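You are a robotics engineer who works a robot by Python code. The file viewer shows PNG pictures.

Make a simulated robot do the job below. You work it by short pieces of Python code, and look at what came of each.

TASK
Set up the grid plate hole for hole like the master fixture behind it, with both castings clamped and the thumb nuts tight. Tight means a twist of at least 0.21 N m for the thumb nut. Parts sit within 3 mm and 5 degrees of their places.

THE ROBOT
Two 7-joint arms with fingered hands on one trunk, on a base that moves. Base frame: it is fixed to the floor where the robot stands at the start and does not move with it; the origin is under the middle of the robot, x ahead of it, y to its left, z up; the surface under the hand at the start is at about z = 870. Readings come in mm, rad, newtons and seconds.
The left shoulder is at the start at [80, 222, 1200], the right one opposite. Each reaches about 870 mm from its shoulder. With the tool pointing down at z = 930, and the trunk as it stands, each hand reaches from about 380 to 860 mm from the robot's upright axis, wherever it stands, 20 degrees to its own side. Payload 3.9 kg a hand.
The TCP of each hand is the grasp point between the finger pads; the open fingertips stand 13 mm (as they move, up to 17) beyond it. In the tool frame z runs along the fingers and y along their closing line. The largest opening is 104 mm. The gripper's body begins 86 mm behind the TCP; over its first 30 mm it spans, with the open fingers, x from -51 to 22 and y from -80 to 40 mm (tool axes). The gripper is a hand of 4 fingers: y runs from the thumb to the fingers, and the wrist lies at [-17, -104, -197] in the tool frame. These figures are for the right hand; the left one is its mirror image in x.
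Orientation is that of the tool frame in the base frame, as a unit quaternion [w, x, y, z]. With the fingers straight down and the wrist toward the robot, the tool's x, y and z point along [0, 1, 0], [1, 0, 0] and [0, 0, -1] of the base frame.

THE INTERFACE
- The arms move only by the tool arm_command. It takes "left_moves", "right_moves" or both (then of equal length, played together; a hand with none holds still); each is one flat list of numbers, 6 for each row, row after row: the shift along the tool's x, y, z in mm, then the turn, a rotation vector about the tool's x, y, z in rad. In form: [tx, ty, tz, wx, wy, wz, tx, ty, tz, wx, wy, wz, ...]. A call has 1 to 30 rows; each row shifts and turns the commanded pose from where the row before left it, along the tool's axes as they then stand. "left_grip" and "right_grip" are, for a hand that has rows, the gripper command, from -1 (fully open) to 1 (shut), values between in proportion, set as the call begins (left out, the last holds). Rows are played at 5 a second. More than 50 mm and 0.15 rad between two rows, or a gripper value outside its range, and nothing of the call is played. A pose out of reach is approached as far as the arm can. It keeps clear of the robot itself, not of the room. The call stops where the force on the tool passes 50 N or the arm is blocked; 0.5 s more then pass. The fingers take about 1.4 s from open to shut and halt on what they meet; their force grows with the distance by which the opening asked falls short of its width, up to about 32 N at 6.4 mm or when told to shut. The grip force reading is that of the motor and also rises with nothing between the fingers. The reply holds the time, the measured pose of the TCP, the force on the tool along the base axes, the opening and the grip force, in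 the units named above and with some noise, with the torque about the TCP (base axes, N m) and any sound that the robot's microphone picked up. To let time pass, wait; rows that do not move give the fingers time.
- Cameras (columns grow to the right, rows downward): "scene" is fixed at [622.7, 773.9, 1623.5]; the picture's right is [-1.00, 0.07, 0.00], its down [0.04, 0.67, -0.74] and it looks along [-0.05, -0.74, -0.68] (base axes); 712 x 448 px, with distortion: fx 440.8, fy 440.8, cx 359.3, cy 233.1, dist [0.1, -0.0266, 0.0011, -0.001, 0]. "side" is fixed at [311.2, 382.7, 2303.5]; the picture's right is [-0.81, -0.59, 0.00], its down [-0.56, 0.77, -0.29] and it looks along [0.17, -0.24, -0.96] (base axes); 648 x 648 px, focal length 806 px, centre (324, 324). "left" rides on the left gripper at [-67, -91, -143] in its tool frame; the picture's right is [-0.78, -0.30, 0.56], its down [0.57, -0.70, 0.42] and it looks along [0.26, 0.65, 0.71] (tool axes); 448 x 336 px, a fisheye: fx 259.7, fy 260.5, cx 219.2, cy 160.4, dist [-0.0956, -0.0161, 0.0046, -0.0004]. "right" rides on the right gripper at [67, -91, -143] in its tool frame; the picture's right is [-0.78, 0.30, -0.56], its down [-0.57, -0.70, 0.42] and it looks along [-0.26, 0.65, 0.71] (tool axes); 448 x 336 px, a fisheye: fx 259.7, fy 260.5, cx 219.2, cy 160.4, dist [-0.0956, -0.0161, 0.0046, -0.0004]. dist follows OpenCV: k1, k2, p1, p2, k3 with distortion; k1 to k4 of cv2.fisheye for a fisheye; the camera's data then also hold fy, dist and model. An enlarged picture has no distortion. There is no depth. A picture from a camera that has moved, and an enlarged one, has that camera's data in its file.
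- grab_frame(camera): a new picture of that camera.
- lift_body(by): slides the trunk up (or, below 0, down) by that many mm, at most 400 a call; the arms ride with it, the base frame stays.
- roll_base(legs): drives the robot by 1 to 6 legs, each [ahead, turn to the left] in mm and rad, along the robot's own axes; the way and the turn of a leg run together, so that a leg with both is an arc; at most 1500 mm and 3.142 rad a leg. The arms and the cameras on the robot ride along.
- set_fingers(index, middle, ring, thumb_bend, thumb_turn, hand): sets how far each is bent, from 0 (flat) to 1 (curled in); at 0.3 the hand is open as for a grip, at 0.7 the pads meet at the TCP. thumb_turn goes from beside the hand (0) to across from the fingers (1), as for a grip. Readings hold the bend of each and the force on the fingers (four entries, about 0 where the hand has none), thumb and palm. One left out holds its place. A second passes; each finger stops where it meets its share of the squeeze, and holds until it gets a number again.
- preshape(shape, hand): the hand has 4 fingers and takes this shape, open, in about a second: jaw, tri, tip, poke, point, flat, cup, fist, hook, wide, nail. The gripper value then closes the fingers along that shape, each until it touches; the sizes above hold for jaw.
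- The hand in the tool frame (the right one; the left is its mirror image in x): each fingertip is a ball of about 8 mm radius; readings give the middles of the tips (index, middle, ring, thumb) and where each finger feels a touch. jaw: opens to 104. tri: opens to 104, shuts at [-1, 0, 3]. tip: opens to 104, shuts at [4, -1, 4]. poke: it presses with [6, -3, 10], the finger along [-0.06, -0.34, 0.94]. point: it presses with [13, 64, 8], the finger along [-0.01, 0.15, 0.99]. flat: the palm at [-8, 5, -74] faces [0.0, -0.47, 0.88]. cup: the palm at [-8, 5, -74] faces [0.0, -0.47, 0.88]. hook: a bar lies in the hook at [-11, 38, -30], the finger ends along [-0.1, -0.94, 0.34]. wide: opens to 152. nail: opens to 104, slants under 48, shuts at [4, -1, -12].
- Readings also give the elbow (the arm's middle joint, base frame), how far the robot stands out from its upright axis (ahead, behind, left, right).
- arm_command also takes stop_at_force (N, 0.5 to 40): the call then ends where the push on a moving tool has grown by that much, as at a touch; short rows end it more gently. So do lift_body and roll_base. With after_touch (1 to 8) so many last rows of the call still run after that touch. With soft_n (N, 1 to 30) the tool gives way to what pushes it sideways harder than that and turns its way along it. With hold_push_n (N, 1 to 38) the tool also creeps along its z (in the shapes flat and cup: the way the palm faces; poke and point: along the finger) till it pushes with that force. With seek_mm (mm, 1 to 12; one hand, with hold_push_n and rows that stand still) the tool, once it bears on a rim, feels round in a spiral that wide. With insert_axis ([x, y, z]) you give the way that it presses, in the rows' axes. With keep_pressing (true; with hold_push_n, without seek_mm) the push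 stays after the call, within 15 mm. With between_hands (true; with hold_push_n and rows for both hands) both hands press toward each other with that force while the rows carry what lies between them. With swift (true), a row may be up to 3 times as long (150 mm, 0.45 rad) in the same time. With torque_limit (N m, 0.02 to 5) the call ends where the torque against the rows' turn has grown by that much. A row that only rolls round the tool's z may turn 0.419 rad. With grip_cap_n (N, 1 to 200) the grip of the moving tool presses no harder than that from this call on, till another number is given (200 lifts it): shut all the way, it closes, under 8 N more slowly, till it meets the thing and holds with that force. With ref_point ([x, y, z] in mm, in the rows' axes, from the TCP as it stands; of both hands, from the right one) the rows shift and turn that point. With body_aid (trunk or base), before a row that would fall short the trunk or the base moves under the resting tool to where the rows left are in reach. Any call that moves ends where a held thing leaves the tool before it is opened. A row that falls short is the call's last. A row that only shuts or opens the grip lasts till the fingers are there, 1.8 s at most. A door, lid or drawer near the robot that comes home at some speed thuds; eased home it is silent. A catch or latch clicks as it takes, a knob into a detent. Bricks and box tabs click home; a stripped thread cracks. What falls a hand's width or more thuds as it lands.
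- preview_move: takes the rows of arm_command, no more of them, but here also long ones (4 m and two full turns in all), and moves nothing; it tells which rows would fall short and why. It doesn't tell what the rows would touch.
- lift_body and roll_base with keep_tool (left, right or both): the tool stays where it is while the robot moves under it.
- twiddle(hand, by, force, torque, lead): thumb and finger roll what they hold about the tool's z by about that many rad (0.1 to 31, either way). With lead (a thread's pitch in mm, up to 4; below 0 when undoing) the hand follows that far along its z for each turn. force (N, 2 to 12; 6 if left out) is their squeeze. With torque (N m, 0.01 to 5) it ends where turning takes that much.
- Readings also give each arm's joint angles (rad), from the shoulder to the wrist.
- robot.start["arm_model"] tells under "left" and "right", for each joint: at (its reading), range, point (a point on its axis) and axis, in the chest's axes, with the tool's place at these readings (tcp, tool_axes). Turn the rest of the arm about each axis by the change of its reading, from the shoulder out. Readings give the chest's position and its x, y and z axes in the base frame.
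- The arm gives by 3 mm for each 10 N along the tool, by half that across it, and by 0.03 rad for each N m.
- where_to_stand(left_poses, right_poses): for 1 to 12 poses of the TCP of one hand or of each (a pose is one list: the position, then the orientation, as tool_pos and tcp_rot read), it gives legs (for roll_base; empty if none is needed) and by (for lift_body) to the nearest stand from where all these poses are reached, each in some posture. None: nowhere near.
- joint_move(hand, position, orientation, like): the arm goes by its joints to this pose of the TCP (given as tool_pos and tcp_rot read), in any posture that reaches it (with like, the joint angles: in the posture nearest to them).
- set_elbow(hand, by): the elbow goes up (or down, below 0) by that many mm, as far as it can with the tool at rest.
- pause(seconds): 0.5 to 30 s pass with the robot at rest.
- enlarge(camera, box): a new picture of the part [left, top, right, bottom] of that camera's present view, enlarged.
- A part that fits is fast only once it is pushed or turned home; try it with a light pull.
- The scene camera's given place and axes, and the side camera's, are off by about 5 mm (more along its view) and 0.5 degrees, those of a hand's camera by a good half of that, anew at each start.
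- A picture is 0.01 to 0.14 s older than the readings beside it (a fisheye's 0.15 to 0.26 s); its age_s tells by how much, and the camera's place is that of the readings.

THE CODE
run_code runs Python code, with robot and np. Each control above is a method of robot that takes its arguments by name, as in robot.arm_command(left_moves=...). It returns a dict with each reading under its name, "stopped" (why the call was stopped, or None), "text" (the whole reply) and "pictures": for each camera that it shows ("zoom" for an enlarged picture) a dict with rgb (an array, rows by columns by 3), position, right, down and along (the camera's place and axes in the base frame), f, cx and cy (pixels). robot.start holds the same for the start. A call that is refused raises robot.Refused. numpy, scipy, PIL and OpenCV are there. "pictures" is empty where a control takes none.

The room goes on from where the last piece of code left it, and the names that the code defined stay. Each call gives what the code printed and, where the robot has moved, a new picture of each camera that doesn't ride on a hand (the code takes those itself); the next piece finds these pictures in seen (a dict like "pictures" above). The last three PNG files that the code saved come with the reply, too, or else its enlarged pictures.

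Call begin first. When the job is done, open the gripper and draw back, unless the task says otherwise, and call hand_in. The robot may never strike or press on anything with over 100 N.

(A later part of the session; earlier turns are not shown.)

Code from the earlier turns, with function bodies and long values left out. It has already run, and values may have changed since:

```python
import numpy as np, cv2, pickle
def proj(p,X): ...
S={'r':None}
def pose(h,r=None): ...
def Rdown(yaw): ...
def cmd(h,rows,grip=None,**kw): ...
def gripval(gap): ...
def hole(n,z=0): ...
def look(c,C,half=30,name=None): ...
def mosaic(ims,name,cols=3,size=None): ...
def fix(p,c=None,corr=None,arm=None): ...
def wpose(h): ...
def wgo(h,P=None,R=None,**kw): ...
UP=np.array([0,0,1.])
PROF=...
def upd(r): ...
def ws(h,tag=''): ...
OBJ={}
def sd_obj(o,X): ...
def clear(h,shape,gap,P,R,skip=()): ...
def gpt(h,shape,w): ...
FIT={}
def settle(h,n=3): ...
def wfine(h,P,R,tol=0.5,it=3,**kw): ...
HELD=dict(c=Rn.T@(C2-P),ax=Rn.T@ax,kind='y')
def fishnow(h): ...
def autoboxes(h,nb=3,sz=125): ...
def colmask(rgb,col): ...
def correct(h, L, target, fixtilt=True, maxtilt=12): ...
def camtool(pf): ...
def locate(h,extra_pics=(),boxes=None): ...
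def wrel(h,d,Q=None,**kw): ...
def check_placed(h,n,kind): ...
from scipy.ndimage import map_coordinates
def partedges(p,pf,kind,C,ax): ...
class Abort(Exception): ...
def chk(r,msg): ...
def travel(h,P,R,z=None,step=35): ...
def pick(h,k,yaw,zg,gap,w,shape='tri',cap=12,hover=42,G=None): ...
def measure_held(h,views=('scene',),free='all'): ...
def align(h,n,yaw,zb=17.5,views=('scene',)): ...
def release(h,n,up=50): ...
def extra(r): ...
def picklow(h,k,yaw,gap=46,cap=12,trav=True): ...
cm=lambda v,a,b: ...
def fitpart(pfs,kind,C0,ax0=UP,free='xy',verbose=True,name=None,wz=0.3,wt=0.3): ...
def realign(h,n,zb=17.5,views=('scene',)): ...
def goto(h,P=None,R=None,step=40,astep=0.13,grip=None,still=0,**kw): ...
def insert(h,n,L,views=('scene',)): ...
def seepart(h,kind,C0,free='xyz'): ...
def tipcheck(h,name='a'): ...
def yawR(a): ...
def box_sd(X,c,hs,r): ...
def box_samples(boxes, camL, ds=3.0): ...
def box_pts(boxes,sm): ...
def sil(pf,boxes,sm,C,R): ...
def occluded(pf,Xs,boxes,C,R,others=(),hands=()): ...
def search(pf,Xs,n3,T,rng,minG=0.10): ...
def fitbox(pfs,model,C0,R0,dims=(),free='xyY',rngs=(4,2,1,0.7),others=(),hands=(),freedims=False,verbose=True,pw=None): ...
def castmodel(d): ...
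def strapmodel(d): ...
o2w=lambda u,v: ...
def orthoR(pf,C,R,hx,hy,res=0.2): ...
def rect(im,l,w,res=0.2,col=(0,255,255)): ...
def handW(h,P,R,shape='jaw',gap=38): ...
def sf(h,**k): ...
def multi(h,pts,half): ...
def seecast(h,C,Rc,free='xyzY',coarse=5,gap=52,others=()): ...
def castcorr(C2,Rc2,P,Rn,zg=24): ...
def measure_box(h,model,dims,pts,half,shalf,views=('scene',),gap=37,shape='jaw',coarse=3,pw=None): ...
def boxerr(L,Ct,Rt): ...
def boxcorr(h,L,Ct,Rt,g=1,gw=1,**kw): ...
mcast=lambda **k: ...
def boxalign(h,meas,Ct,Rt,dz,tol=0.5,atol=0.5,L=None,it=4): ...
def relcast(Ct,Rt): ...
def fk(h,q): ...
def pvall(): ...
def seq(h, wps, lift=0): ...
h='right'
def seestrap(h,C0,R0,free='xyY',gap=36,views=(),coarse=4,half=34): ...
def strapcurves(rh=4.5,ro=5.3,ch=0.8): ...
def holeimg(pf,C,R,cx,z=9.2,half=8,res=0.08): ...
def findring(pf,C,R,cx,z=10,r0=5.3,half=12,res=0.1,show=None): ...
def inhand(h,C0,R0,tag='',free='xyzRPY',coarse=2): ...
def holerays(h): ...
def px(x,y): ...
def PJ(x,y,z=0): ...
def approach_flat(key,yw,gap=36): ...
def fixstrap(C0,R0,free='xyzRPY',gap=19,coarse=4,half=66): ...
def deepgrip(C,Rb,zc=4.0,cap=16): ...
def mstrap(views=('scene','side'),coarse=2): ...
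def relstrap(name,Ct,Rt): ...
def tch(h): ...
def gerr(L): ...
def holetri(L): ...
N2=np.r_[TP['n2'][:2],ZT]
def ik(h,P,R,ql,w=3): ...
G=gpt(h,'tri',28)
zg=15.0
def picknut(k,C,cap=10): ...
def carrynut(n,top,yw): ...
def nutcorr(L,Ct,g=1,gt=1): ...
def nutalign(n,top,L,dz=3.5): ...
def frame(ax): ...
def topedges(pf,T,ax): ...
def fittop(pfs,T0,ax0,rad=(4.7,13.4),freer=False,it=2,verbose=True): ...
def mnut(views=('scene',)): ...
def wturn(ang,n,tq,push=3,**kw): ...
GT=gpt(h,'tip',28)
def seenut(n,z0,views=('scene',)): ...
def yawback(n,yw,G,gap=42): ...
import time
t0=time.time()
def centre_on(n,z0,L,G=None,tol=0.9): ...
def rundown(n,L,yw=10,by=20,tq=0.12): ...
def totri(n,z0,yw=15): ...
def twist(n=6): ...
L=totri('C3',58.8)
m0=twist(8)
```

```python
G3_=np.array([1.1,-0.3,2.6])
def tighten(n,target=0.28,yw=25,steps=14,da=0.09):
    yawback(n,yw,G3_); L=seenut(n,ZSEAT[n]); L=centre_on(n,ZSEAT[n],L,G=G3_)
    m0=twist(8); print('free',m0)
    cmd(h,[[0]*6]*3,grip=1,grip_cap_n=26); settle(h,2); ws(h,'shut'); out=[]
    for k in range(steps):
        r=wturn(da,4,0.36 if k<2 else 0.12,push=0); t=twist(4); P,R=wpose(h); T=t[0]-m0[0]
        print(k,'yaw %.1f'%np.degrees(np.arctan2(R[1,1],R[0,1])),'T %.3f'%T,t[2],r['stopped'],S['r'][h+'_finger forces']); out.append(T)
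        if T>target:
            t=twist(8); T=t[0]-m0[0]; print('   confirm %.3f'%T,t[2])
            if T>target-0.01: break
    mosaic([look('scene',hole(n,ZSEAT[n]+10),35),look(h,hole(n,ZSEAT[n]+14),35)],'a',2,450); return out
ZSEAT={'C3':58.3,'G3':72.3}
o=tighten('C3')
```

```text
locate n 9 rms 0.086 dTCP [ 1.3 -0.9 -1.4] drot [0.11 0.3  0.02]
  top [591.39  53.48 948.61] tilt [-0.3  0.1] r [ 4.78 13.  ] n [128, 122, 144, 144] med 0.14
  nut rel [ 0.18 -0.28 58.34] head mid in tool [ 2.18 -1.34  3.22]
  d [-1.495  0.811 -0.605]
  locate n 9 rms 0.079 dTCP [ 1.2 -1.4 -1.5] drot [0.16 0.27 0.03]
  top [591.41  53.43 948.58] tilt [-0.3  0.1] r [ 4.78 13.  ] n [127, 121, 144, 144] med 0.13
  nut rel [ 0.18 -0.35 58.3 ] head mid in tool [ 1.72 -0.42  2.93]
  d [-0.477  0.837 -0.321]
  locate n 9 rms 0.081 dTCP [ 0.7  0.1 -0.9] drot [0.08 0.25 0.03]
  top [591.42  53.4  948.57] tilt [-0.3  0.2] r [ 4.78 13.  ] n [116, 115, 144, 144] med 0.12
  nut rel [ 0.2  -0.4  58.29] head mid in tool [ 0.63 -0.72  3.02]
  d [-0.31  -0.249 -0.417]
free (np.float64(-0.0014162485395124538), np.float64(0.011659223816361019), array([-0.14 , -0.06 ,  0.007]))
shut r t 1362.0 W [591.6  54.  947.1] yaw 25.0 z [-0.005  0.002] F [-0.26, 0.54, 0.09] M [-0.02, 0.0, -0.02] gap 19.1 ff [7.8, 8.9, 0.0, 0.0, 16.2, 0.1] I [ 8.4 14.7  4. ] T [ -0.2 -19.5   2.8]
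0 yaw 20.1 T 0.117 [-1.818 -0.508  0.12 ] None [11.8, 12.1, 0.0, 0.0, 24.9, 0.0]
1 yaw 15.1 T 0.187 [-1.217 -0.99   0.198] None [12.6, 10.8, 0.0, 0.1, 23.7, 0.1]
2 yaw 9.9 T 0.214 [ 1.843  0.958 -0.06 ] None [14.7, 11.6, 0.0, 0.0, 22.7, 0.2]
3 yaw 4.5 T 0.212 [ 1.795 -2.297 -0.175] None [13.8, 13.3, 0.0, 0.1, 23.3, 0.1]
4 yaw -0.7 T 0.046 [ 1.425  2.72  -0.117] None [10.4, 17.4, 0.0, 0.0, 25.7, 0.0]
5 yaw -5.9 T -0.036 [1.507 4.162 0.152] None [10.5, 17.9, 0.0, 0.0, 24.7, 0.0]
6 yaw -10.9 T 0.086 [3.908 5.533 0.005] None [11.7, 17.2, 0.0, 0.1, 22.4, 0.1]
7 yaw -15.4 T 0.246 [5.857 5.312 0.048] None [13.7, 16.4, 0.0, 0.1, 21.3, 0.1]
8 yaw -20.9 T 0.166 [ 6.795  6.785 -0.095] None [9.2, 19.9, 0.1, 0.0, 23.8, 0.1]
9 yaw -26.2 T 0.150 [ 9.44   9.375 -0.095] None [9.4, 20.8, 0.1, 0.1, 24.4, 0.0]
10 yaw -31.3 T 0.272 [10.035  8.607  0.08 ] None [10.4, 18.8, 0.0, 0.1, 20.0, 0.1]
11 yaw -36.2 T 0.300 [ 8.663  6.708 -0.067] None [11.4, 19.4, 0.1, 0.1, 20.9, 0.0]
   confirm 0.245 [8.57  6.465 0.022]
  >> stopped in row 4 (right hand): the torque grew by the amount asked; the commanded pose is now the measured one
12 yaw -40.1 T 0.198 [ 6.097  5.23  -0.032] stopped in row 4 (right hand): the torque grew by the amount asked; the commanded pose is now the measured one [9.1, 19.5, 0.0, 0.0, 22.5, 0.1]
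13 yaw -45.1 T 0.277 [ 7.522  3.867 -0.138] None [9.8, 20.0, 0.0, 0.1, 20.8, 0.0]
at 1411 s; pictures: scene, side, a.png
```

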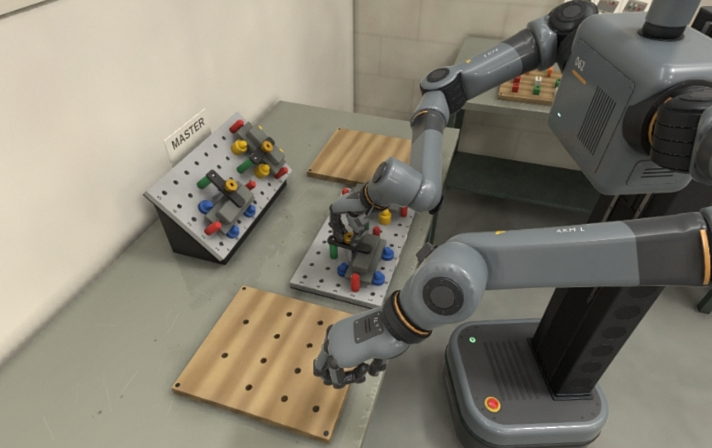

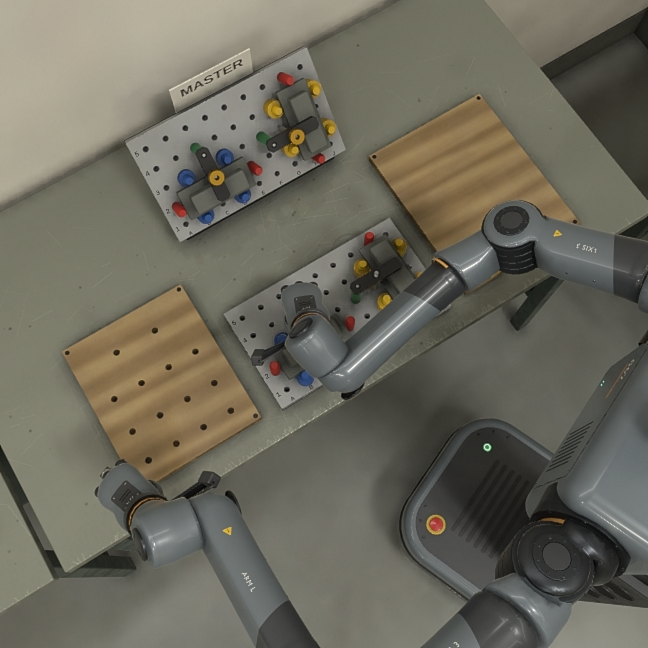

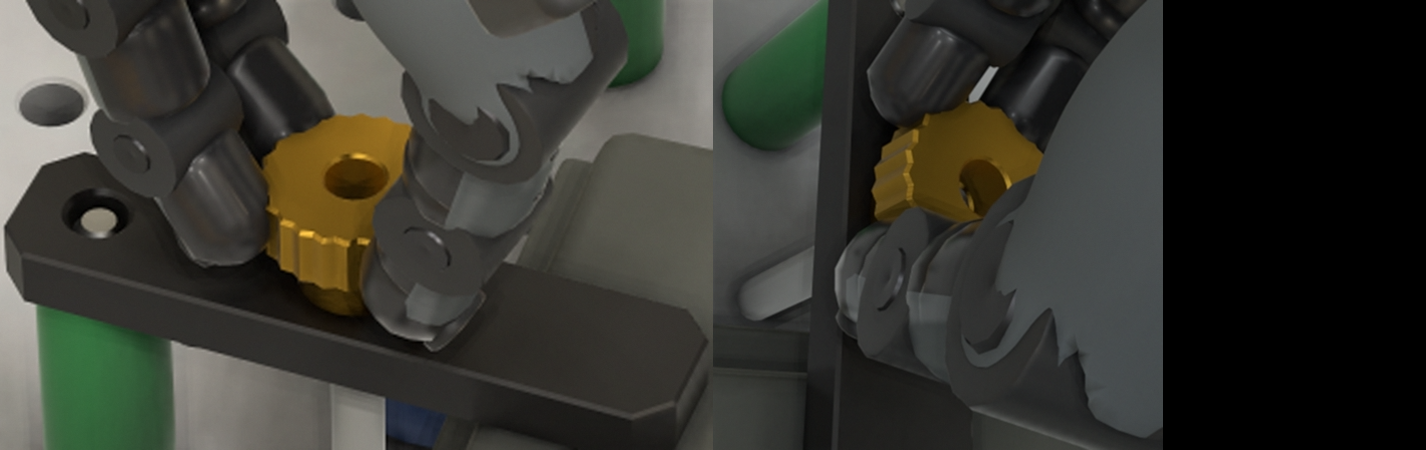

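```python
print([l for l in S['r']['text'].split('\n') if 'sound' in l.lower()]); tch(h)
yawback('C3',10,G3_); L=seenut('C3',58.3)
def rimprof(pf,T,r0=12.6,r1=14.2):
    th=np.linspace(0,2*np.pi,720,endpoint=False); rs=np.linspace(r0,r1,9); X=T+np.stack([np.cos(th),np.sin(th),0*th],-1)[:,None]*rs[None,:,None]
    uv=proj(pf,X.reshape(-1,3))-0.5; v=colmask(pf['rgb'],'yellow'); g=pf['rgb'].astype(np.float32)[...,0]
    return th,map_coordinates(g,[uv[:,1],uv[:,0]],order=1).reshape(720,9).mean(1)
T=L['C']+UP*20
for pf in L['pfs']:
    th,v=rimprof(pf,T); F=np.abs(np.fft.rfft(v-v.mean())); print(np.argsort(-F[12:40])[:3]+12,np.sort(-F[12:40])[:3])
ims=[(255*(orthoR(pf,T,np.eye(3),17,17,0.07)/255.)**0.7).astype(np.uint8) for pf in L['pfs']]
mosaic(ims+[look('scene',hole('C3',45),62)],'a',3,390)
```

```text
[]
   tips [[8.5, 10.9, 2.6], [-10.8, 18.1, 3.0], [-30.1, -4.7, -64.9], [0.0, -18.0, 2.2]] touch [[3.8, 9.3, 3.1], [-9.8, 14.8, 2.6], None, [-1.7, -13.4, 2.3]]
  locate n 13 rms 0.083 dTCP [ 1.2 -1.3 -0. ] drot [ 0.16  0.3  -0.28]
  top [591.41  53.81 948.89] tilt [-0.1 -0.1] r [ 4.78 13.  ] n [144, 128, 144, 144] med 0.13
  nut rel [ 0.12  0.11 58.61] head mid in tool [2.83 0.33 3.68]
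[23 21 22] [-2194.99  -1768.712 -1721.363]
[22 21 27] [-4401.632 -3805.844 -3260.868]
at 1416 s; pictures: scene, side, a.png
```

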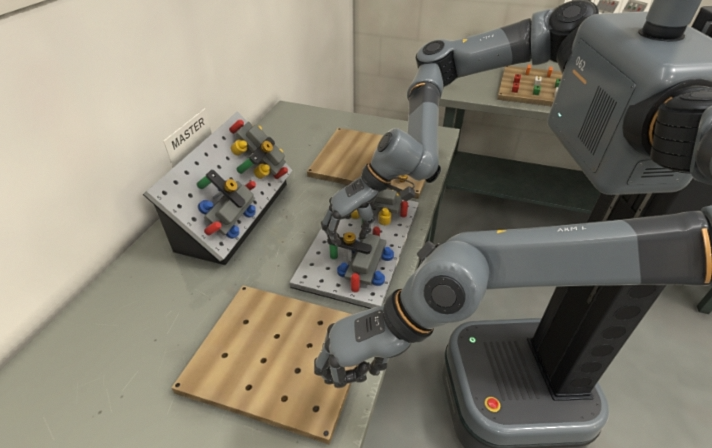

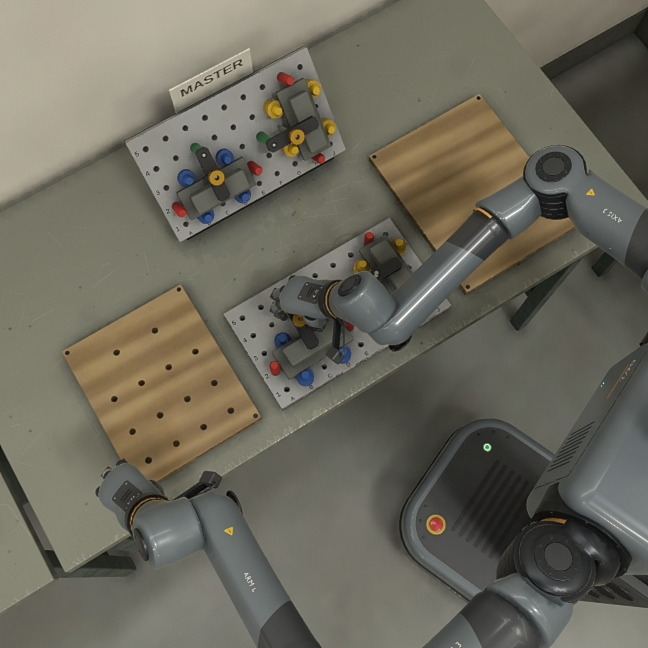

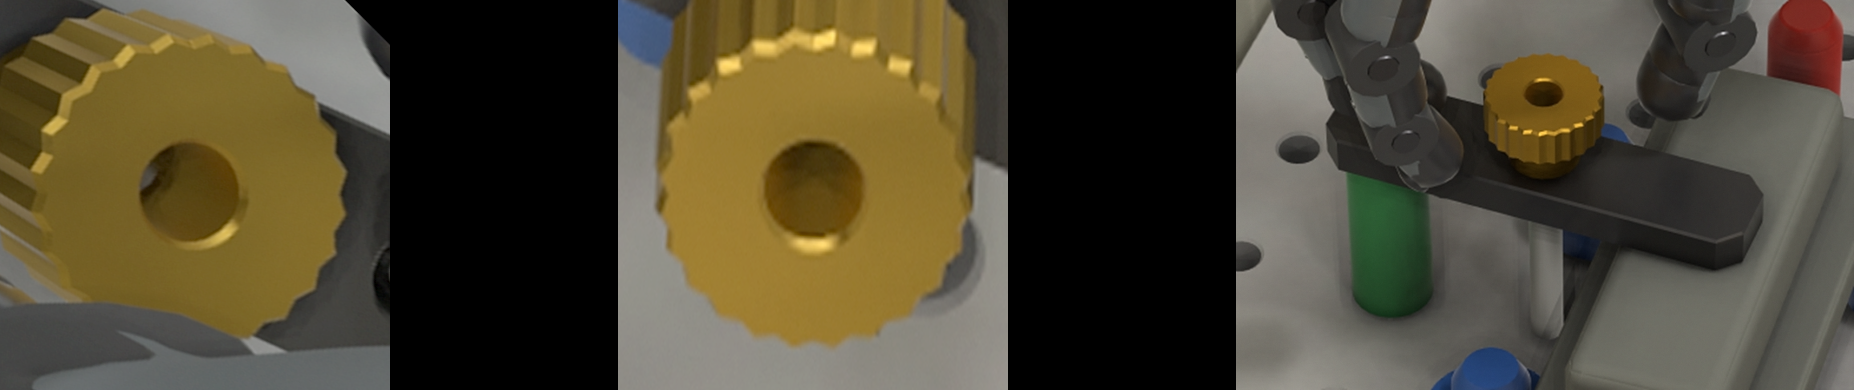

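```python
def knurl(n):
    T=hole(n,ZSEAT[n]+20.3)+[0.1,0.1,0]; pf=fix(look('scene',T,20)); v=colmask(pf['rgb'],'yellow')
    th=np.radians(np.arange(-150,-29,0.5)); rs=np.arange(11.5,15.5,0.05); X=T+np.stack([np.cos(th),np.sin(th),0*th],-1)[:,None]*rs[None,:,None]
    uv=proj(pf,X.reshape(-1,3))-0.5; V=map_coordinates(v,[uv[:,1],uv[:,0]],order=1).reshape(len(th),-1)
    r=11.5+0.05*np.clip((V+0.05)/0.1,0,1).sum(1); ok=(r>12.5)&(r<14.6)
    if ok.sum()<60: return np.nan,0,pf
    A=np.c_[np.cos(22*th),np.sin(22*th),np.ones_like(th),th+1.57,(th+1.57)**2][ok]; s=np.linalg.lstsq(A,r[ok],rcond=None)[0]
    return np.degrees(np.arctan2(s[1],s[0]))/22,np.hypot(s[0],s[1]),pf
def mz(r,c=(1.1,-0.3,0)):
    P,R=pose(h); F=np.array(r.get(h+'_mean force',r[h+'_wrist_force'])); return r[h+'_moment'][2]-np.cross(R@np.array(c)/1000,F)[2],F
def tighten2(n,target=0.29,steps=10,da=0.1,cap=200):
    print('knurl',knurl(n)[:2]); k0=knurl(n)[0]; tot=0
    cmd(h,[[0]*6]*4,grip=1,grip_cap_n=cap); settle(h,2); ws(h,'shut'); tch(h)
    for k in range(steps):
        r=cmd(h,[[0,0,0,0,0,da/3]]*3,ref_point=[1.1,-0.3,2.6],torque_limit=0.4 if k<3 else 0.2); T1,F=mz(r); st=r['stopped']; r=settle(h,1); T2,F=mz(r)
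        k1,amp,pf=knurl(n); dk=-((k1-k0+11.5)%(360/22)-11.5); k0=k1; tot+=dk; P,R=wpose(h); tp=np.array(r[h+'_fingertips'])
        print(k,'yaw %.1f'%np.degrees(np.arctan2(R[1,1],R[0,1])),'T %.3f %.3f'%(T1,T2),'nut +%.1f (%.1f) amp %.2f'%(dk,tot,amp),F,r[h+'_finger forces'],tp[[0,1,3],:2].ravel(),st)
        if (T1+T2)/2>target or st: break
    return pf
L=centre_on('C3',58.4,L,G=G3_)
pf=tighten2('C3'); print(twist(4))
mosaic([pf,look(h,hole('C3',72),35)],'a',2,450)
```

```text
d [ 0.258  1.73  -1.079]
  locate n 13 rms 0.089 dTCP [ 1.9 -1.1 -1.1] drot [ 0.25  0.15 -0.01]
  top [591.42  53.71 948.8 ] tilt [-0.1 -0. ] r [ 4.78 13.  ] n [123, 115, 144, 144] med 0.13
  nut rel [ 0.14 -0.02 58.52] head mid in tool [ 0.75 -0.11  2.94]
  d [ 0.141 -0.281 -0.342]
knurl (np.float64(0.02898080786783813), np.float64(0.15858435132788457))
shut r t 1419.4 W [589.2  53.9 946.4] yaw 9.3 z [0. 0.] F [-2.17, 0.03, 0.83] M [0.02, 0.01, 0.03] gap 16.4 ff [13.8, 15.2, 0.0, 0.0, 30.0, 0.0] I [ 7.7 16.4  4.3] T [ -1.1 -19.4   2.8]
   tips [[7.7, 16.4, 4.3], [-11.4, 16.4, 4.3], [-29.9, -5.3, -64.1], [-1.1, -19.4, 2.8]] touch [[6.4, 11.7, 4.3], [-9.9, 11.8, 3.7], None, [-1.0, -13.5, 3.3]]
0 yaw 3.6 T 0.121 0.120 nut +0.1 (0.1) amp 0.15 [-1.01  2.37 -0.24] [16.2, 15.3, 0.0, 0.0, 29.5, 0.0] [  7.7  16.4 -11.4  16.4  -1.4 -19. ] None
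1 yaw -2.0 T 0.210 0.211 nut +0.6 (0.7) amp 0.15 [-0.18  3.57  0.18] [15.6, 15.8, 0.1, 0.1, 27.2, 0.1] [  7.   14.9 -11.4  16.4   1.  -17.4] None
2 yaw -7.6 T 0.294 0.313 nut +1.0 (1.7) amp 0.15 [2.04 6.03 0.15] [17.5, 16.4, 0.0, 0.1, 27.2, 0.1] [  7.   14.9 -11.5  18.5   0.6 -17.5] None
(np.float64(0.22346774106148376), np.float64(0.015811388300841892), array([ 2.272,  6.125, -0.095]))
at 1425 s; pictures: scene, side, a.png
```

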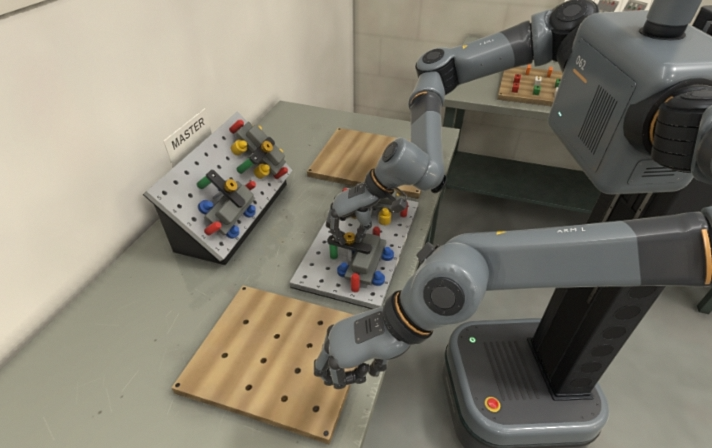

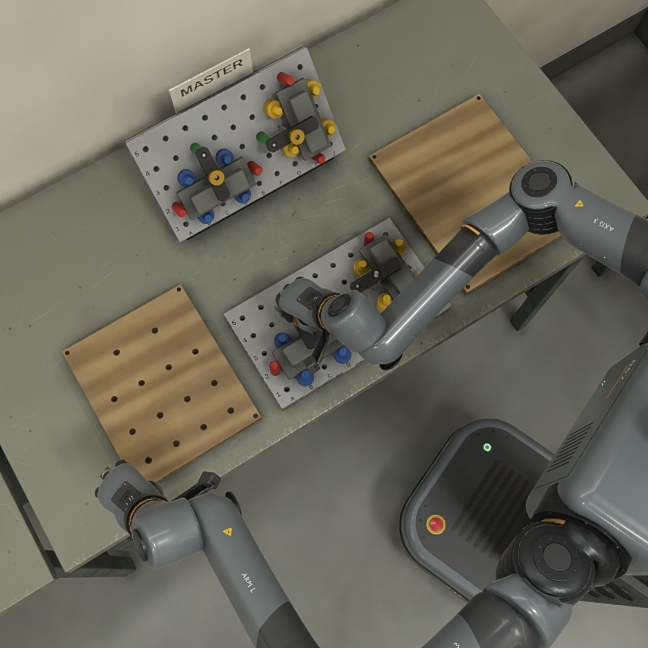

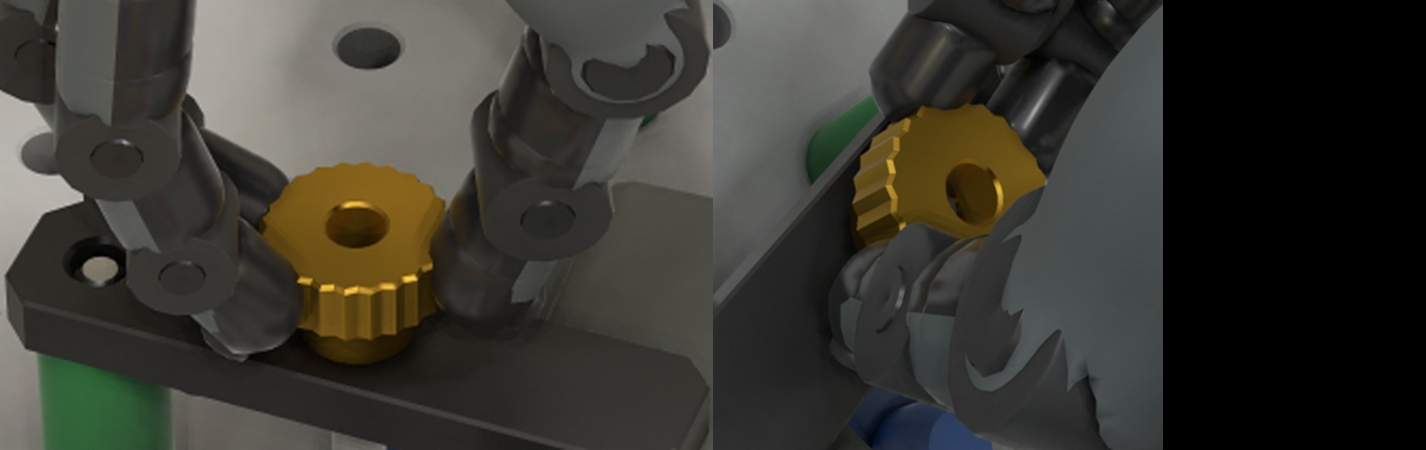

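```python
print(knurl('C3')[:2]); tch(h); print(twist(3)); print(knurl('C3')[:2])
k0=knurl('C3')[0]
for k in range(3):
    r=cmd(h,[[0,0,0,0,0,0.025]]*3,ref_point=[1.1,-0.3,2.6],torque_limit=0.2); T1,F=mz(r); r=settle(h,1); T2,F=mz(r)
    k1,amp,pf=knurl('C3'); tp=np.array(r[h+'_fingertips']); print(k,'T %.3f %.3f'%(T1,T2),'knurl %.2f'%k1,F,r[h+'_finger forces'],tp[[0,1,3],:2].ravel())
    if (T1+T2)/2>0.30: break
for k in range(3):
    t=twist(2); print('  %.3f'%t[0],'knurl %.2f'%knurl('C3')[0])
```

```text
(np.float64(-2.2897965635371036), np.float64(0.14903030719166363))
   tips [[7.0, 14.9, 4.3], [-11.5, 18.5, 4.3], [-30.4, -3.5, -64.4], [0.6, -17.5, 3.1]] touch [[5.5, 10.8, 3.7], [-9.4, 14.0, 3.1], None, [-1.4, -13.0, 3.5]]
(np.float64(0.17669832329166693), np.float64(0.004714045207910308), array([2.2  , 5.983, 0.207]))
(np.float64(-2.8352905003862263), np.float64(0.14755626112836062))
0 T 0.283 0.254 knurl -3.39 [2.82 5.9  0.12] [16.9, 17.8, 0.0, 0.0, 28.8, 0.0] [  7.7  15.3 -11.5  18.5  -1.5 -18.7]
1 T 0.313 0.334 knurl -4.84 [ 3.36  5.86 -0.37] [18.0, 17.2, 0.0, 0.0, 28.0, 0.1] [  8.1  13.6 -11.5  18.5  -2.1 -18. ]
  0.313 knurl -5.91
  0.233 knurl -6.64
  0.073 knurl -6.82
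at 1432 s; pictures: scene, side, 2776_zoom.png, 2779_zoom.png, 2782_zoom.png
```

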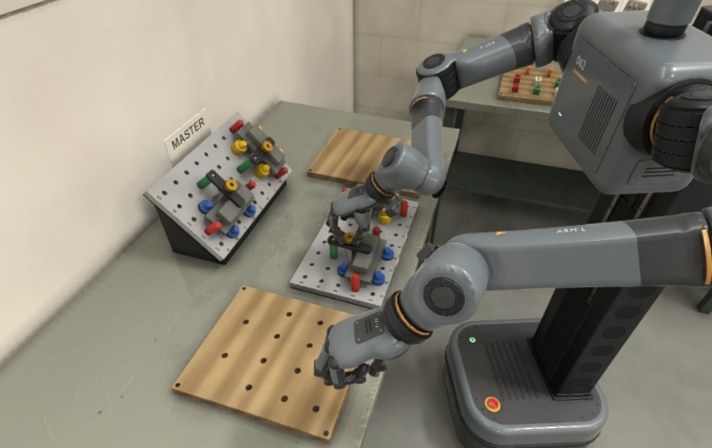

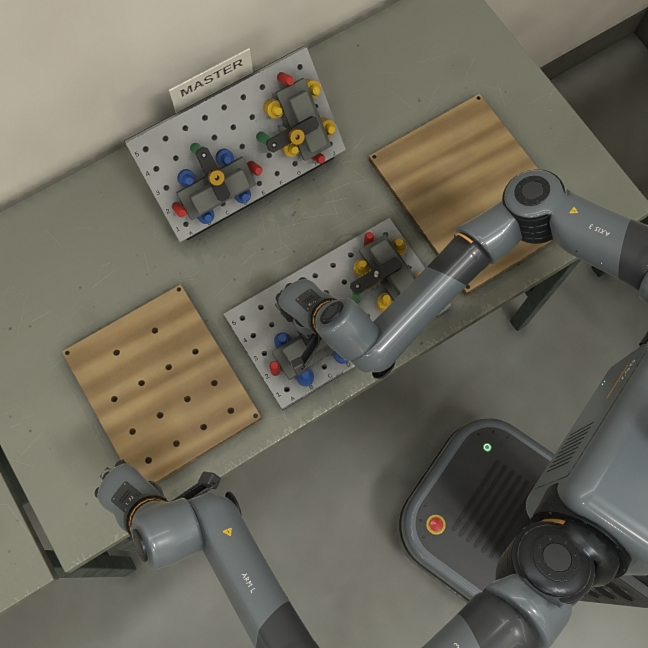

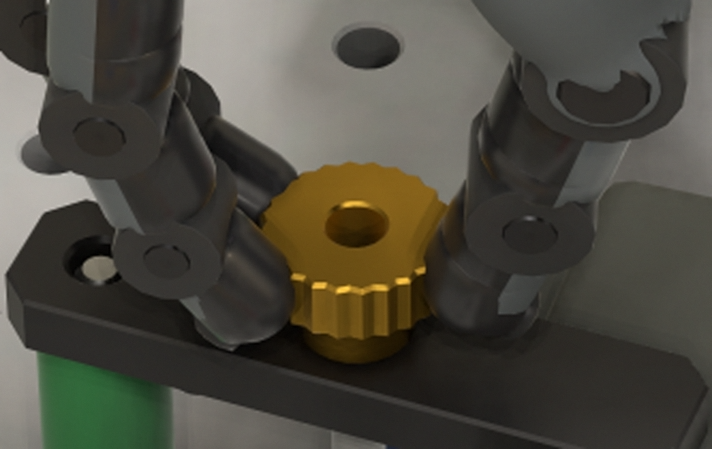

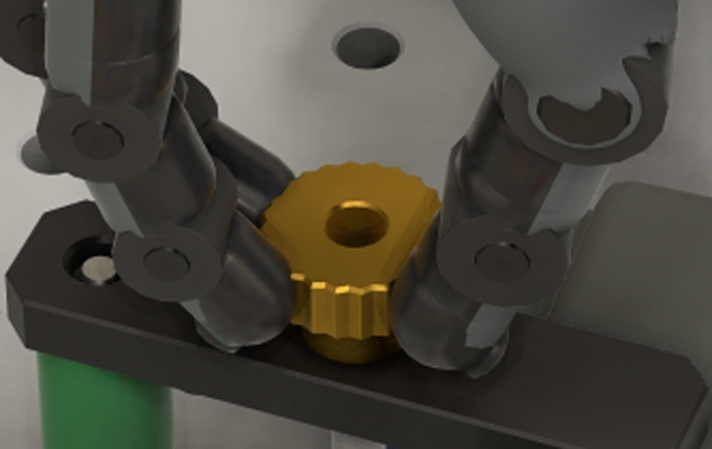

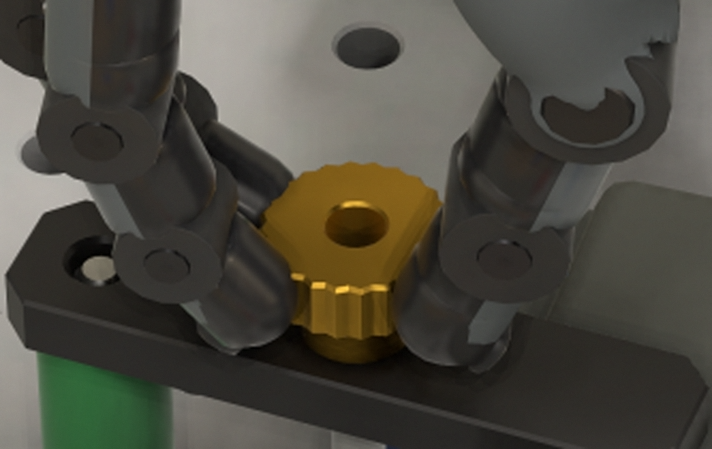

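```python
cmd(h,[[0]*6]*3,grip=gripval(44)); settle(h,2); ws(h,'open'); print(knurl('C3')[:2])
chk(wrel(h,[0,0,45],step=6,stop_at_force=4),'retreat'); settle(h,2)
L=seenut('C3',58.4); print(knurl('C3')[:2]); I0=FIT['ims']
OBJ['nutC3']=('rev',hole('C3',58.4),PROF['yn'])
R=Rdown(0); Pg=N2+UP*zg-R@G
print(seq(h,[(np.r_[wpose(h)[0][:2],1020],0),(np.r_[Pg[:2],1020],0),(Pg+UP*36,0),(Pg-UP*6,0),(Pg+UP*120,0),(hole('G3',135),5),(hole('G3',90),5),(hole('G3',90),-60)]))
print(clear(h,'tri',42,Pg,R,['n2']))
mosaic(I0,'a',2,450)
```

```text
open r t 1435.2 W [589.9  56.6 947.1] yaw -16.2 z [-0.     0.006] F [-0.47, 0.27, -0.3] M [-0.03, 0.0, 0.0] gap 45.1 ff [0.0, 0.0, 0.1, 0.0, 0.0, 0.1] I [ 9.3 29.9  4.3] T [ -0.6 -30.5   3. ]
(np.float64(-6.943604786624453), np.float64(0.1711688918415503))
  locate n 14 rms 0.057 dTCP [ 0.2  0.2 -1.6] drot [ 0.02 -0.09  0.09]
  top [591.38  54.26 949.25] tilt [-0.3 -0. ] r [ 4.78 13.  ] n [144, 144, 144, 144] med 0.15
  nut rel [ 0.17  0.53 58.97] head mid in tool [ 2.31  1.58 46.77]
(np.float64(-7.0108160811567695), np.float64(0.16735555728116303))
9 rows: every row is in reach
(61.4, 'J4')
at 1438 s; pictures: scene, side, a.png
```

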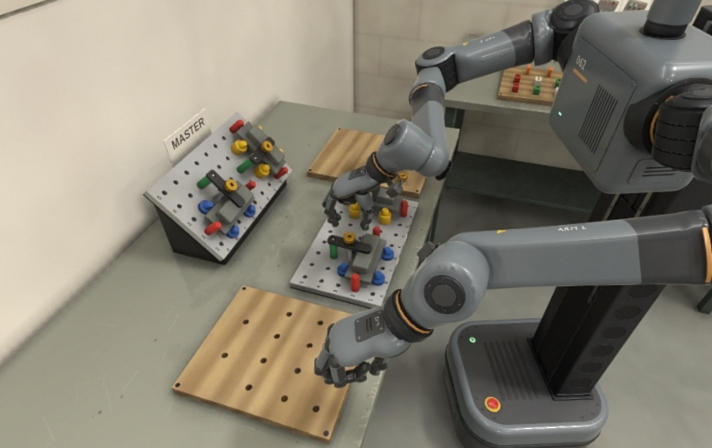

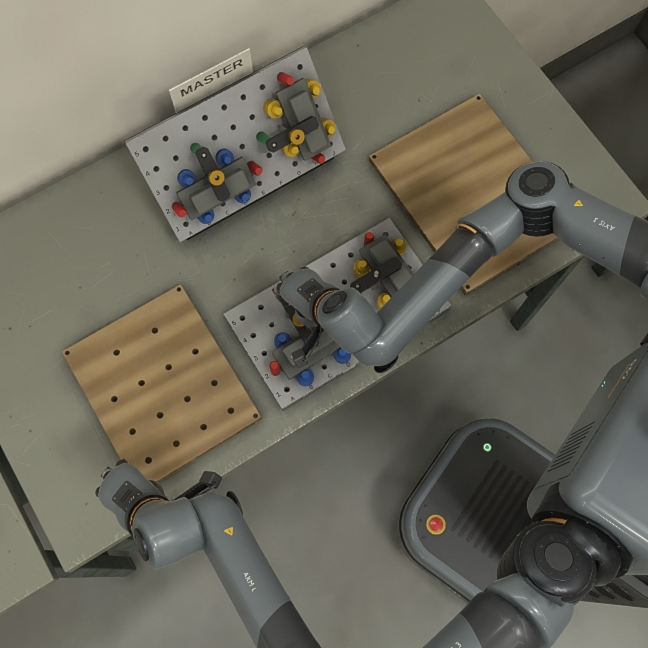

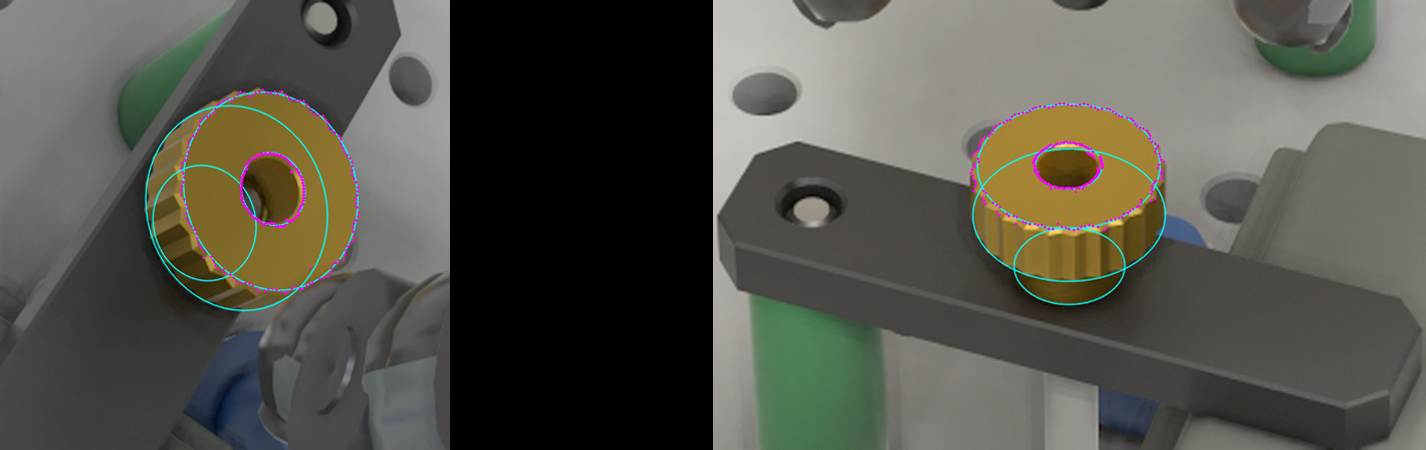

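```python
P,R0=wpose(h); chk(wgo(h,np.r_[P[:2],1020],Rdown(0),step=15),'up')
cmd(h,[[0]*6],grip=gripval(42))
chk(wgo(h,np.r_[Pg[:2],1020],R,step=30),'go'); ws(h)
if np.linalg.norm(wpose(h)[0][:2]-Pg[:2])>6: raise Abort('short')
chk(wgo(h,Pg+UP*36,R,step=15,still=3),'hover'); ws(h); print(S['r']['right_joint angles'])
picknut('n2',N2)
```

```text
r t 1443.4 W [ 426.9 -252.3 1022. ] yaw 0.2 z [0.004 0.002] F [0.4, -0.5, -0.1] M [-0.04, -0.02, 0.0] gap 43.6 ff [0.0, 0.0, 0.0, 0.0, 0.1, 0.0] I [ 9.4 29.   3.3] T [  0.8 -30.1   2. ]
 r t 1446.1 W [ 423.6 -255.1  920.9] yaw -0.1 z [-0.  0.] F [0.3, -0.07, -0.21] M [0.0, -0.01, 0.0] gap 43.6 ff [0.0, 0.0, 0.0, 0.0, 0.1, 0.0] I [ 9.4 29.   3.3] T [  0.8 -30.1   2. ]
[-0.328, 0.208, -0.187, 2.393, 0.026, -1.401, 0.204]
  fit yn C [ 422.4  -253.01  869.7 ] tilt [0. 0.] inl [(159, 232)] med 0.25
  d [ -0.409   0.99  -32.96 ]
STOPPED stopped in row 13 (right hand): the force on the tool changed by as mu
touch r t 1452.4 W [ 423.6 -255.1  881.8] yaw -0.1 z [-0.  0.] F [-0.15, -0.29, 1.88] M [0.0, 0.1, 0.01] gap 41.9 ff [0.0, 0.0, 0.1, 0.1, 2.2, 0.0] I [ 9.6 27.6  3.9] T [ -0.1 -30.1   3.4]
  fit yn C [ 424.44 -252.51  869.7 ] tilt [0. 0.] inl [(177, 235)] med 0.12
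  d [0.246 2.553 5.5  ]
  fit yn C [ 424.31 -251.26  869.7 ] tilt [0. 0.] inl [(180, 225)] med 0.13
  d [ 0.587 -0.478  1.105]
shut r t 1456.5 W [ 421.7 -253.8  885.2] yaw -0.1 z [-0.  0.] F [-0.08, 0.03, 0.06] M [-0.01, 0.0, 0.01] gap 20.3 ff [2.9, 4.5, 0.0, 0.1, 7.8, 0.1] I [ 8.2 16.3  2.8] T [  0.4 -21.6   2.8]
   tips [[8.2, 16.3, 2.8], [-11.3, 15.3, 4.5], [-29.5, -5.9, -63.6], [0.4, -21.6, 2.8]] touch [[5.2, 12.4, 2.8], [-7.1, 11.1, 3.8], None, [-1.4, -15.8, 3.4]]
  fit yn C [ 423.82 -251.6   869.7 ] tilt [0. 0.] inl [(153, 246)] med 0.14
  in tool [0.726 0.117 1.8  ]
lift0 r t 1458.2 W [ 423.5 -254.9  892.7] yaw -0.1 z [-0.  0.] F [0.41, 0.01, -0.12] M [-0.03, 0.0, -0.01] gap 19.2 ff [3.4, 5.6, 0.0, 0.0, 9.0, 0.0] I [ 8.  16.2  3.8] T [  0.4 -21.6   2.8]
   tips [[8.0, 16.2, 3.8], [-11.3, 15.3, 4.5], [-30.6, -5.5, -63.2], [0.4, -21.6, 2.8]] touch [[4.7, 11.0, 3.7], [-7.7, 10.8, 3.5], None, [-0.5, -15.4, 2.8]]
  fit yn C [ 427.21 -255.98  869.7 ] tilt [0. 0.] inl [(133, 221)] med 0.17
  in tool [-1.     3.064  6.12 ]
at 1458 s; pictures: scene, side, a.png
```

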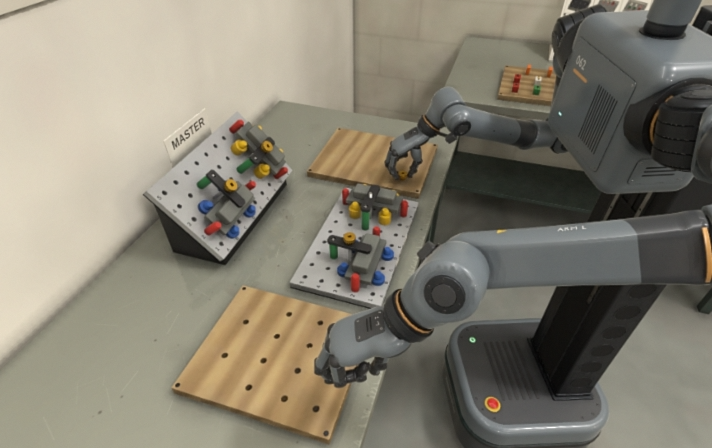

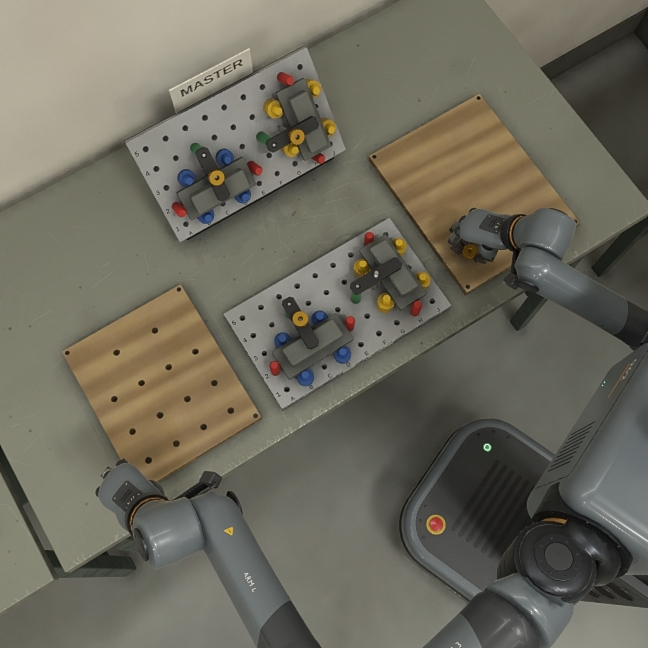

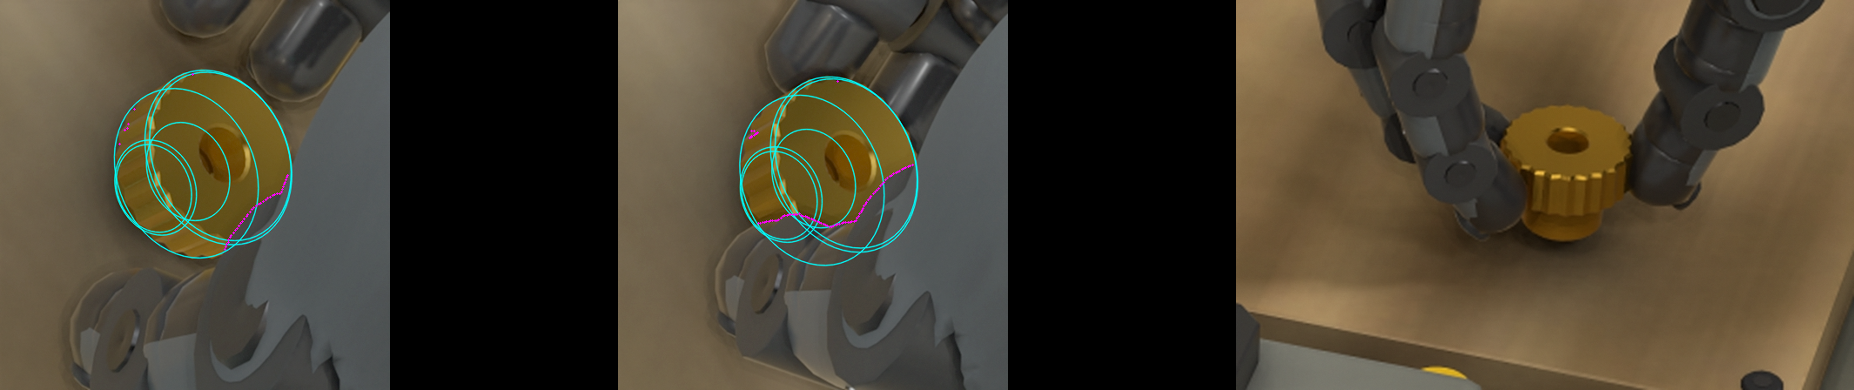

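```python
HELD.update(c=np.array([0.7,0.0,16.8]),ax=np.array([0,0,-1.]))
print(S['r']['right_elbow'],seq(h,[(np.r_[N2[:2],1010],0),(hole('G3',140),8),(hole('G3',95),8),(hole('G3',95),-55)]))
carrynut('G3',84,8); print(S['r']['right_elbow'],S['r']['right_joint angles'])
L=mnut(); print(L['C']-hole('G3',84))
mosaic(FIT['ims'],'a',2,500)
```

```text
[-13.9, -283.9, 987.9] 5 rows: every row is in reach
carried r t 1464.1 W [ 532.2  -96.4 1003.1] yaw 7.9 z [-0.007  0.004] F [-0.4, 0.3, -0.5] M [0.03, 0.02, 0.0] gap 19.3 ff [3.6, 5.8, 0.0, 0.0, 8.7, 0.1] I [ 8.  16.2  3.8] T [  0.4 -21.6   2.8]
hover r t 1465.8 W [532.4 -94.7 984.6] yaw 8.2 z [ 0.001 -0.005] F [0.38, -0.17, -0.89] M [-0.01, 0.03, -0.01] gap 19.3 ff [3.6, 5.8, 0.1, 0.0, 8.8, 0.0] I [ 8.  16.2  3.8] T [  0.4 -21.6   2.8]
   tips [[8.0, 16.2, 3.8], [-11.3, 15.3, 4.5], [-30.6, -5.5, -63.2], [0.4, -21.6, 2.8]] touch [[4.9, 11.5, 3.8], [-8.4, 11.2, 4.3], None, [-1.0, -14.8, 3.1]]
[174.8, -264.8, 993.7] [0.267, 0.209, -0.49, 2.082, 0.023, -1.625, 0.48]
  locate n 18 rms 0.100 dTCP [ 1.9 -0.9 -0.1] drot [ 0.05  0.2  -0.01]
  top [532.37 -94.36 988.38] tilt [ 0.1 -0.5] r [ 4.78 13.  ] n [99, 87, 144, 141] med 0.16
  in tool [ 1.174 -0.315 15.66 ] [-0.013 -0.003 -1.   ]
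[ 0.932  0.411 14.098]
at 1466 s; pictures: scene, side, a.png
```

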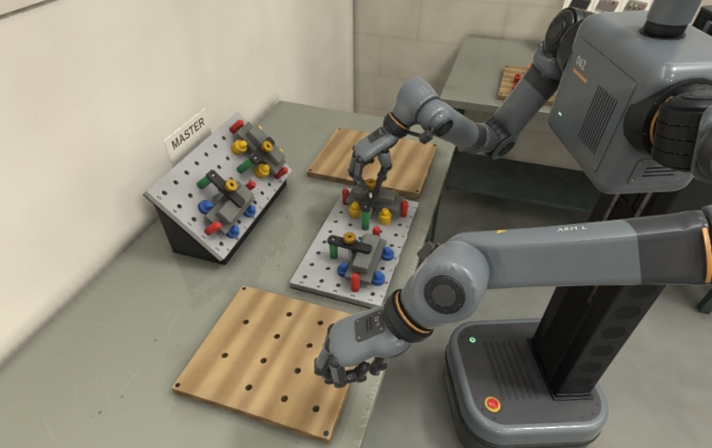

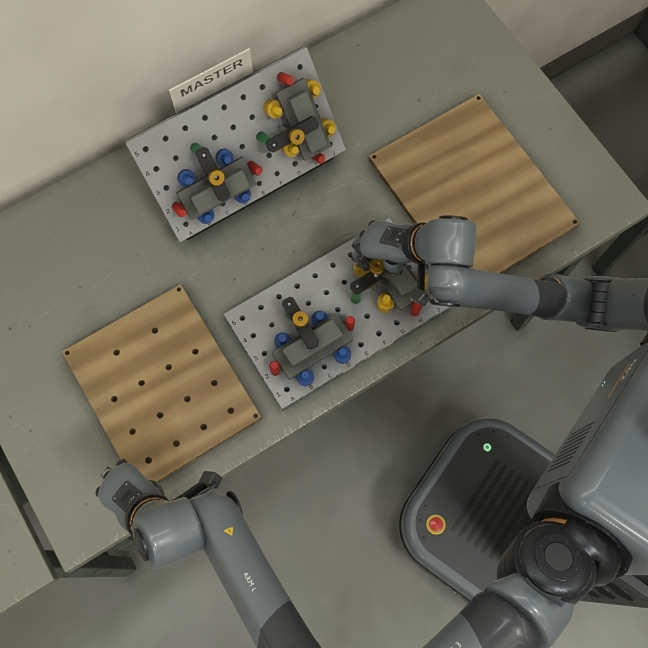

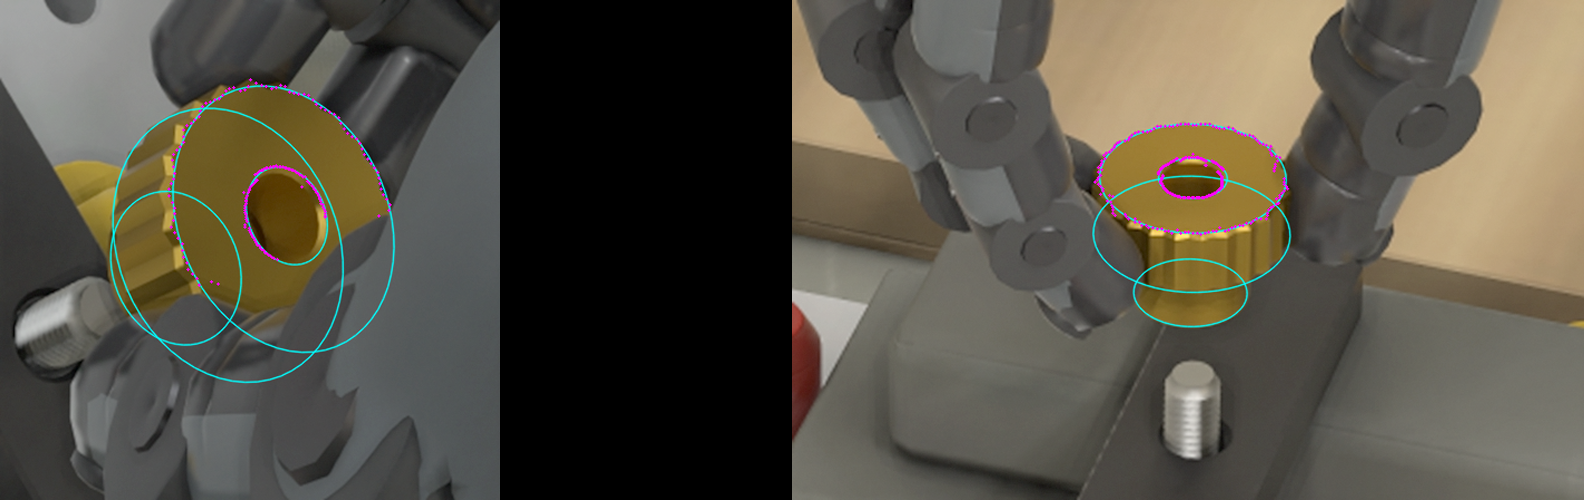

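```python
L=nutalign('G3',84,L)
e=hole('G3')-L['C']
if np.linalg.norm(e[:2])>0.9: raise Abort('not centred')
r=wrel(h,[0.5*e[0],0.5*e[1],-14],step=0.8,stop_at_force=3); settle(h,3); ws(h,'in'); tch(h)
L=mnut(); print(L['C']-hole('G3',84)); mosaic(FIT['ims'],'a',2,500)
```

```text
e [ -0.932  -0.411 -10.598] tilt 0.5
  locate n 17 rms 0.095 dTCP [ 0.7 -0.9 -1. ] drot [ 0.23  0.14 -0.01]
  top [531.66 -95.85 978.07] tilt [ 0.1 -0.4] r [ 4.78 13.  ] n [99, 87, 144, 143] med 0.14
  in tool [ 1.122 -0.265 15.761] [-0.011 -0.002 -1.   ]
  e [-0.234  1.096 -0.292] tilt 0.4
  locate n 17 rms 0.081 dTCP [ 1.1 -0.4  1.1] drot [0.17 0.13 0.07]
  top [531.99 -94.35 979.11] tilt [ 1.3 -0.3] r [ 4.78 13.  ] n [107, 92, 144, 144] med 0.24
  in tool [ 1.36 -0.55 15.56] [-0.011  0.017 -1.   ]
  e [-0.169 -0.354 -1.333] tilt 1.3
  locate n 17 rms 0.105 dTCP [ 0.3 -0.1 -0.1] drot [0.22 0.17 0.04]
  top [531.17 -95.36 978.39] tilt [ 0.3 -0.2] r [ 4.78 13.  ] n [107, 92, 144, 144] med 0.13
  in tool [ 0.879 -0.374 15.615] [-0.013  0.023 -1.   ]
  e [ 0.302  0.694 -0.614] tilt 0.3
  locate n 17 rms 0.111 dTCP [ 1.1  0.7 -0.6] drot [0.24 0.12 0.08]
  top [530.23 -95.   978.02] tilt [-0.4  0.5] r [ 4.78 13.  ] n [106, 91, 144, 144] med 0.13
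  in tool [ 0.745 -0.416 15.606] [ 0.002  0.012 -1.   ]
  e [ 1.     0.58  -0.244] tilt 0.7
  locate n 17 rms 0.101 dTCP [ 1.1 -0.   0. ] drot [0.11 0.15 0.03]
  top [531.4  -93.99 977.62] tilt [-0.3  0.6] r [ 4.78 13.  ] n [105, 91, 144, 144] med 0.15
  in tool [ 0.823 -0.58  15.358] [ 0.001  0.014 -1.   ]
 r t 1471.5 W [532.  -94.6 972.5] yaw 8.1 z [ 0.022 -0.008] F [0.36, 0.06, -0.92] M [0.02, -0.02, -0.01] gap 20.8 ff [2.9, 7.2, 0.0, 0.0, 9.5, 0.1] I [ 8.  16.2  3.8] T [ -0.2 -20.2   3. ]
STOPPED stopped in row 16 (right hand): the force on the tool changed by as mu
in r t 1475.9 W [531.3 -96.4 962.5] yaw 8.0 z [ 0.021 -0.01 ] F [-0.44, -1.04, 0.78] M [-0.01, -0.01, -0.04] gap 20.7 ff [3.0, 7.4, 0.0, 0.0, 9.9, 0.1] I [ 8.  16.2  3.8] T [ -0.2 -20.2   3. ]
   tips [[8.0, 16.2, 3.8], [-10.1, 15.6, 3.6], [-30.6, -5.5, -63.2], [-0.2, -20.2, 3.0]] touch [[5.3, 10.9, 4.3], [-8.2, 10.6, 4.3], None, [-0.7, -15.2, 2.6]]
  locate n 15 rms 0.099 dTCP [ 0.  -0.3  0.5] drot [0.1  0.13 0.12]
  top [531.49 -94.53 967.96] tilt [0.1 0.2] r [ 4.78 13.  ] n [102, 89, 144, 144] med 0.13
  in tool [ 0.859 -0.931 15.424] [-0.005  0.02  -1.   ]
[ 0.089 -0.003 -6.316]
at 1476 s; pictures: scene, side, a.png
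```

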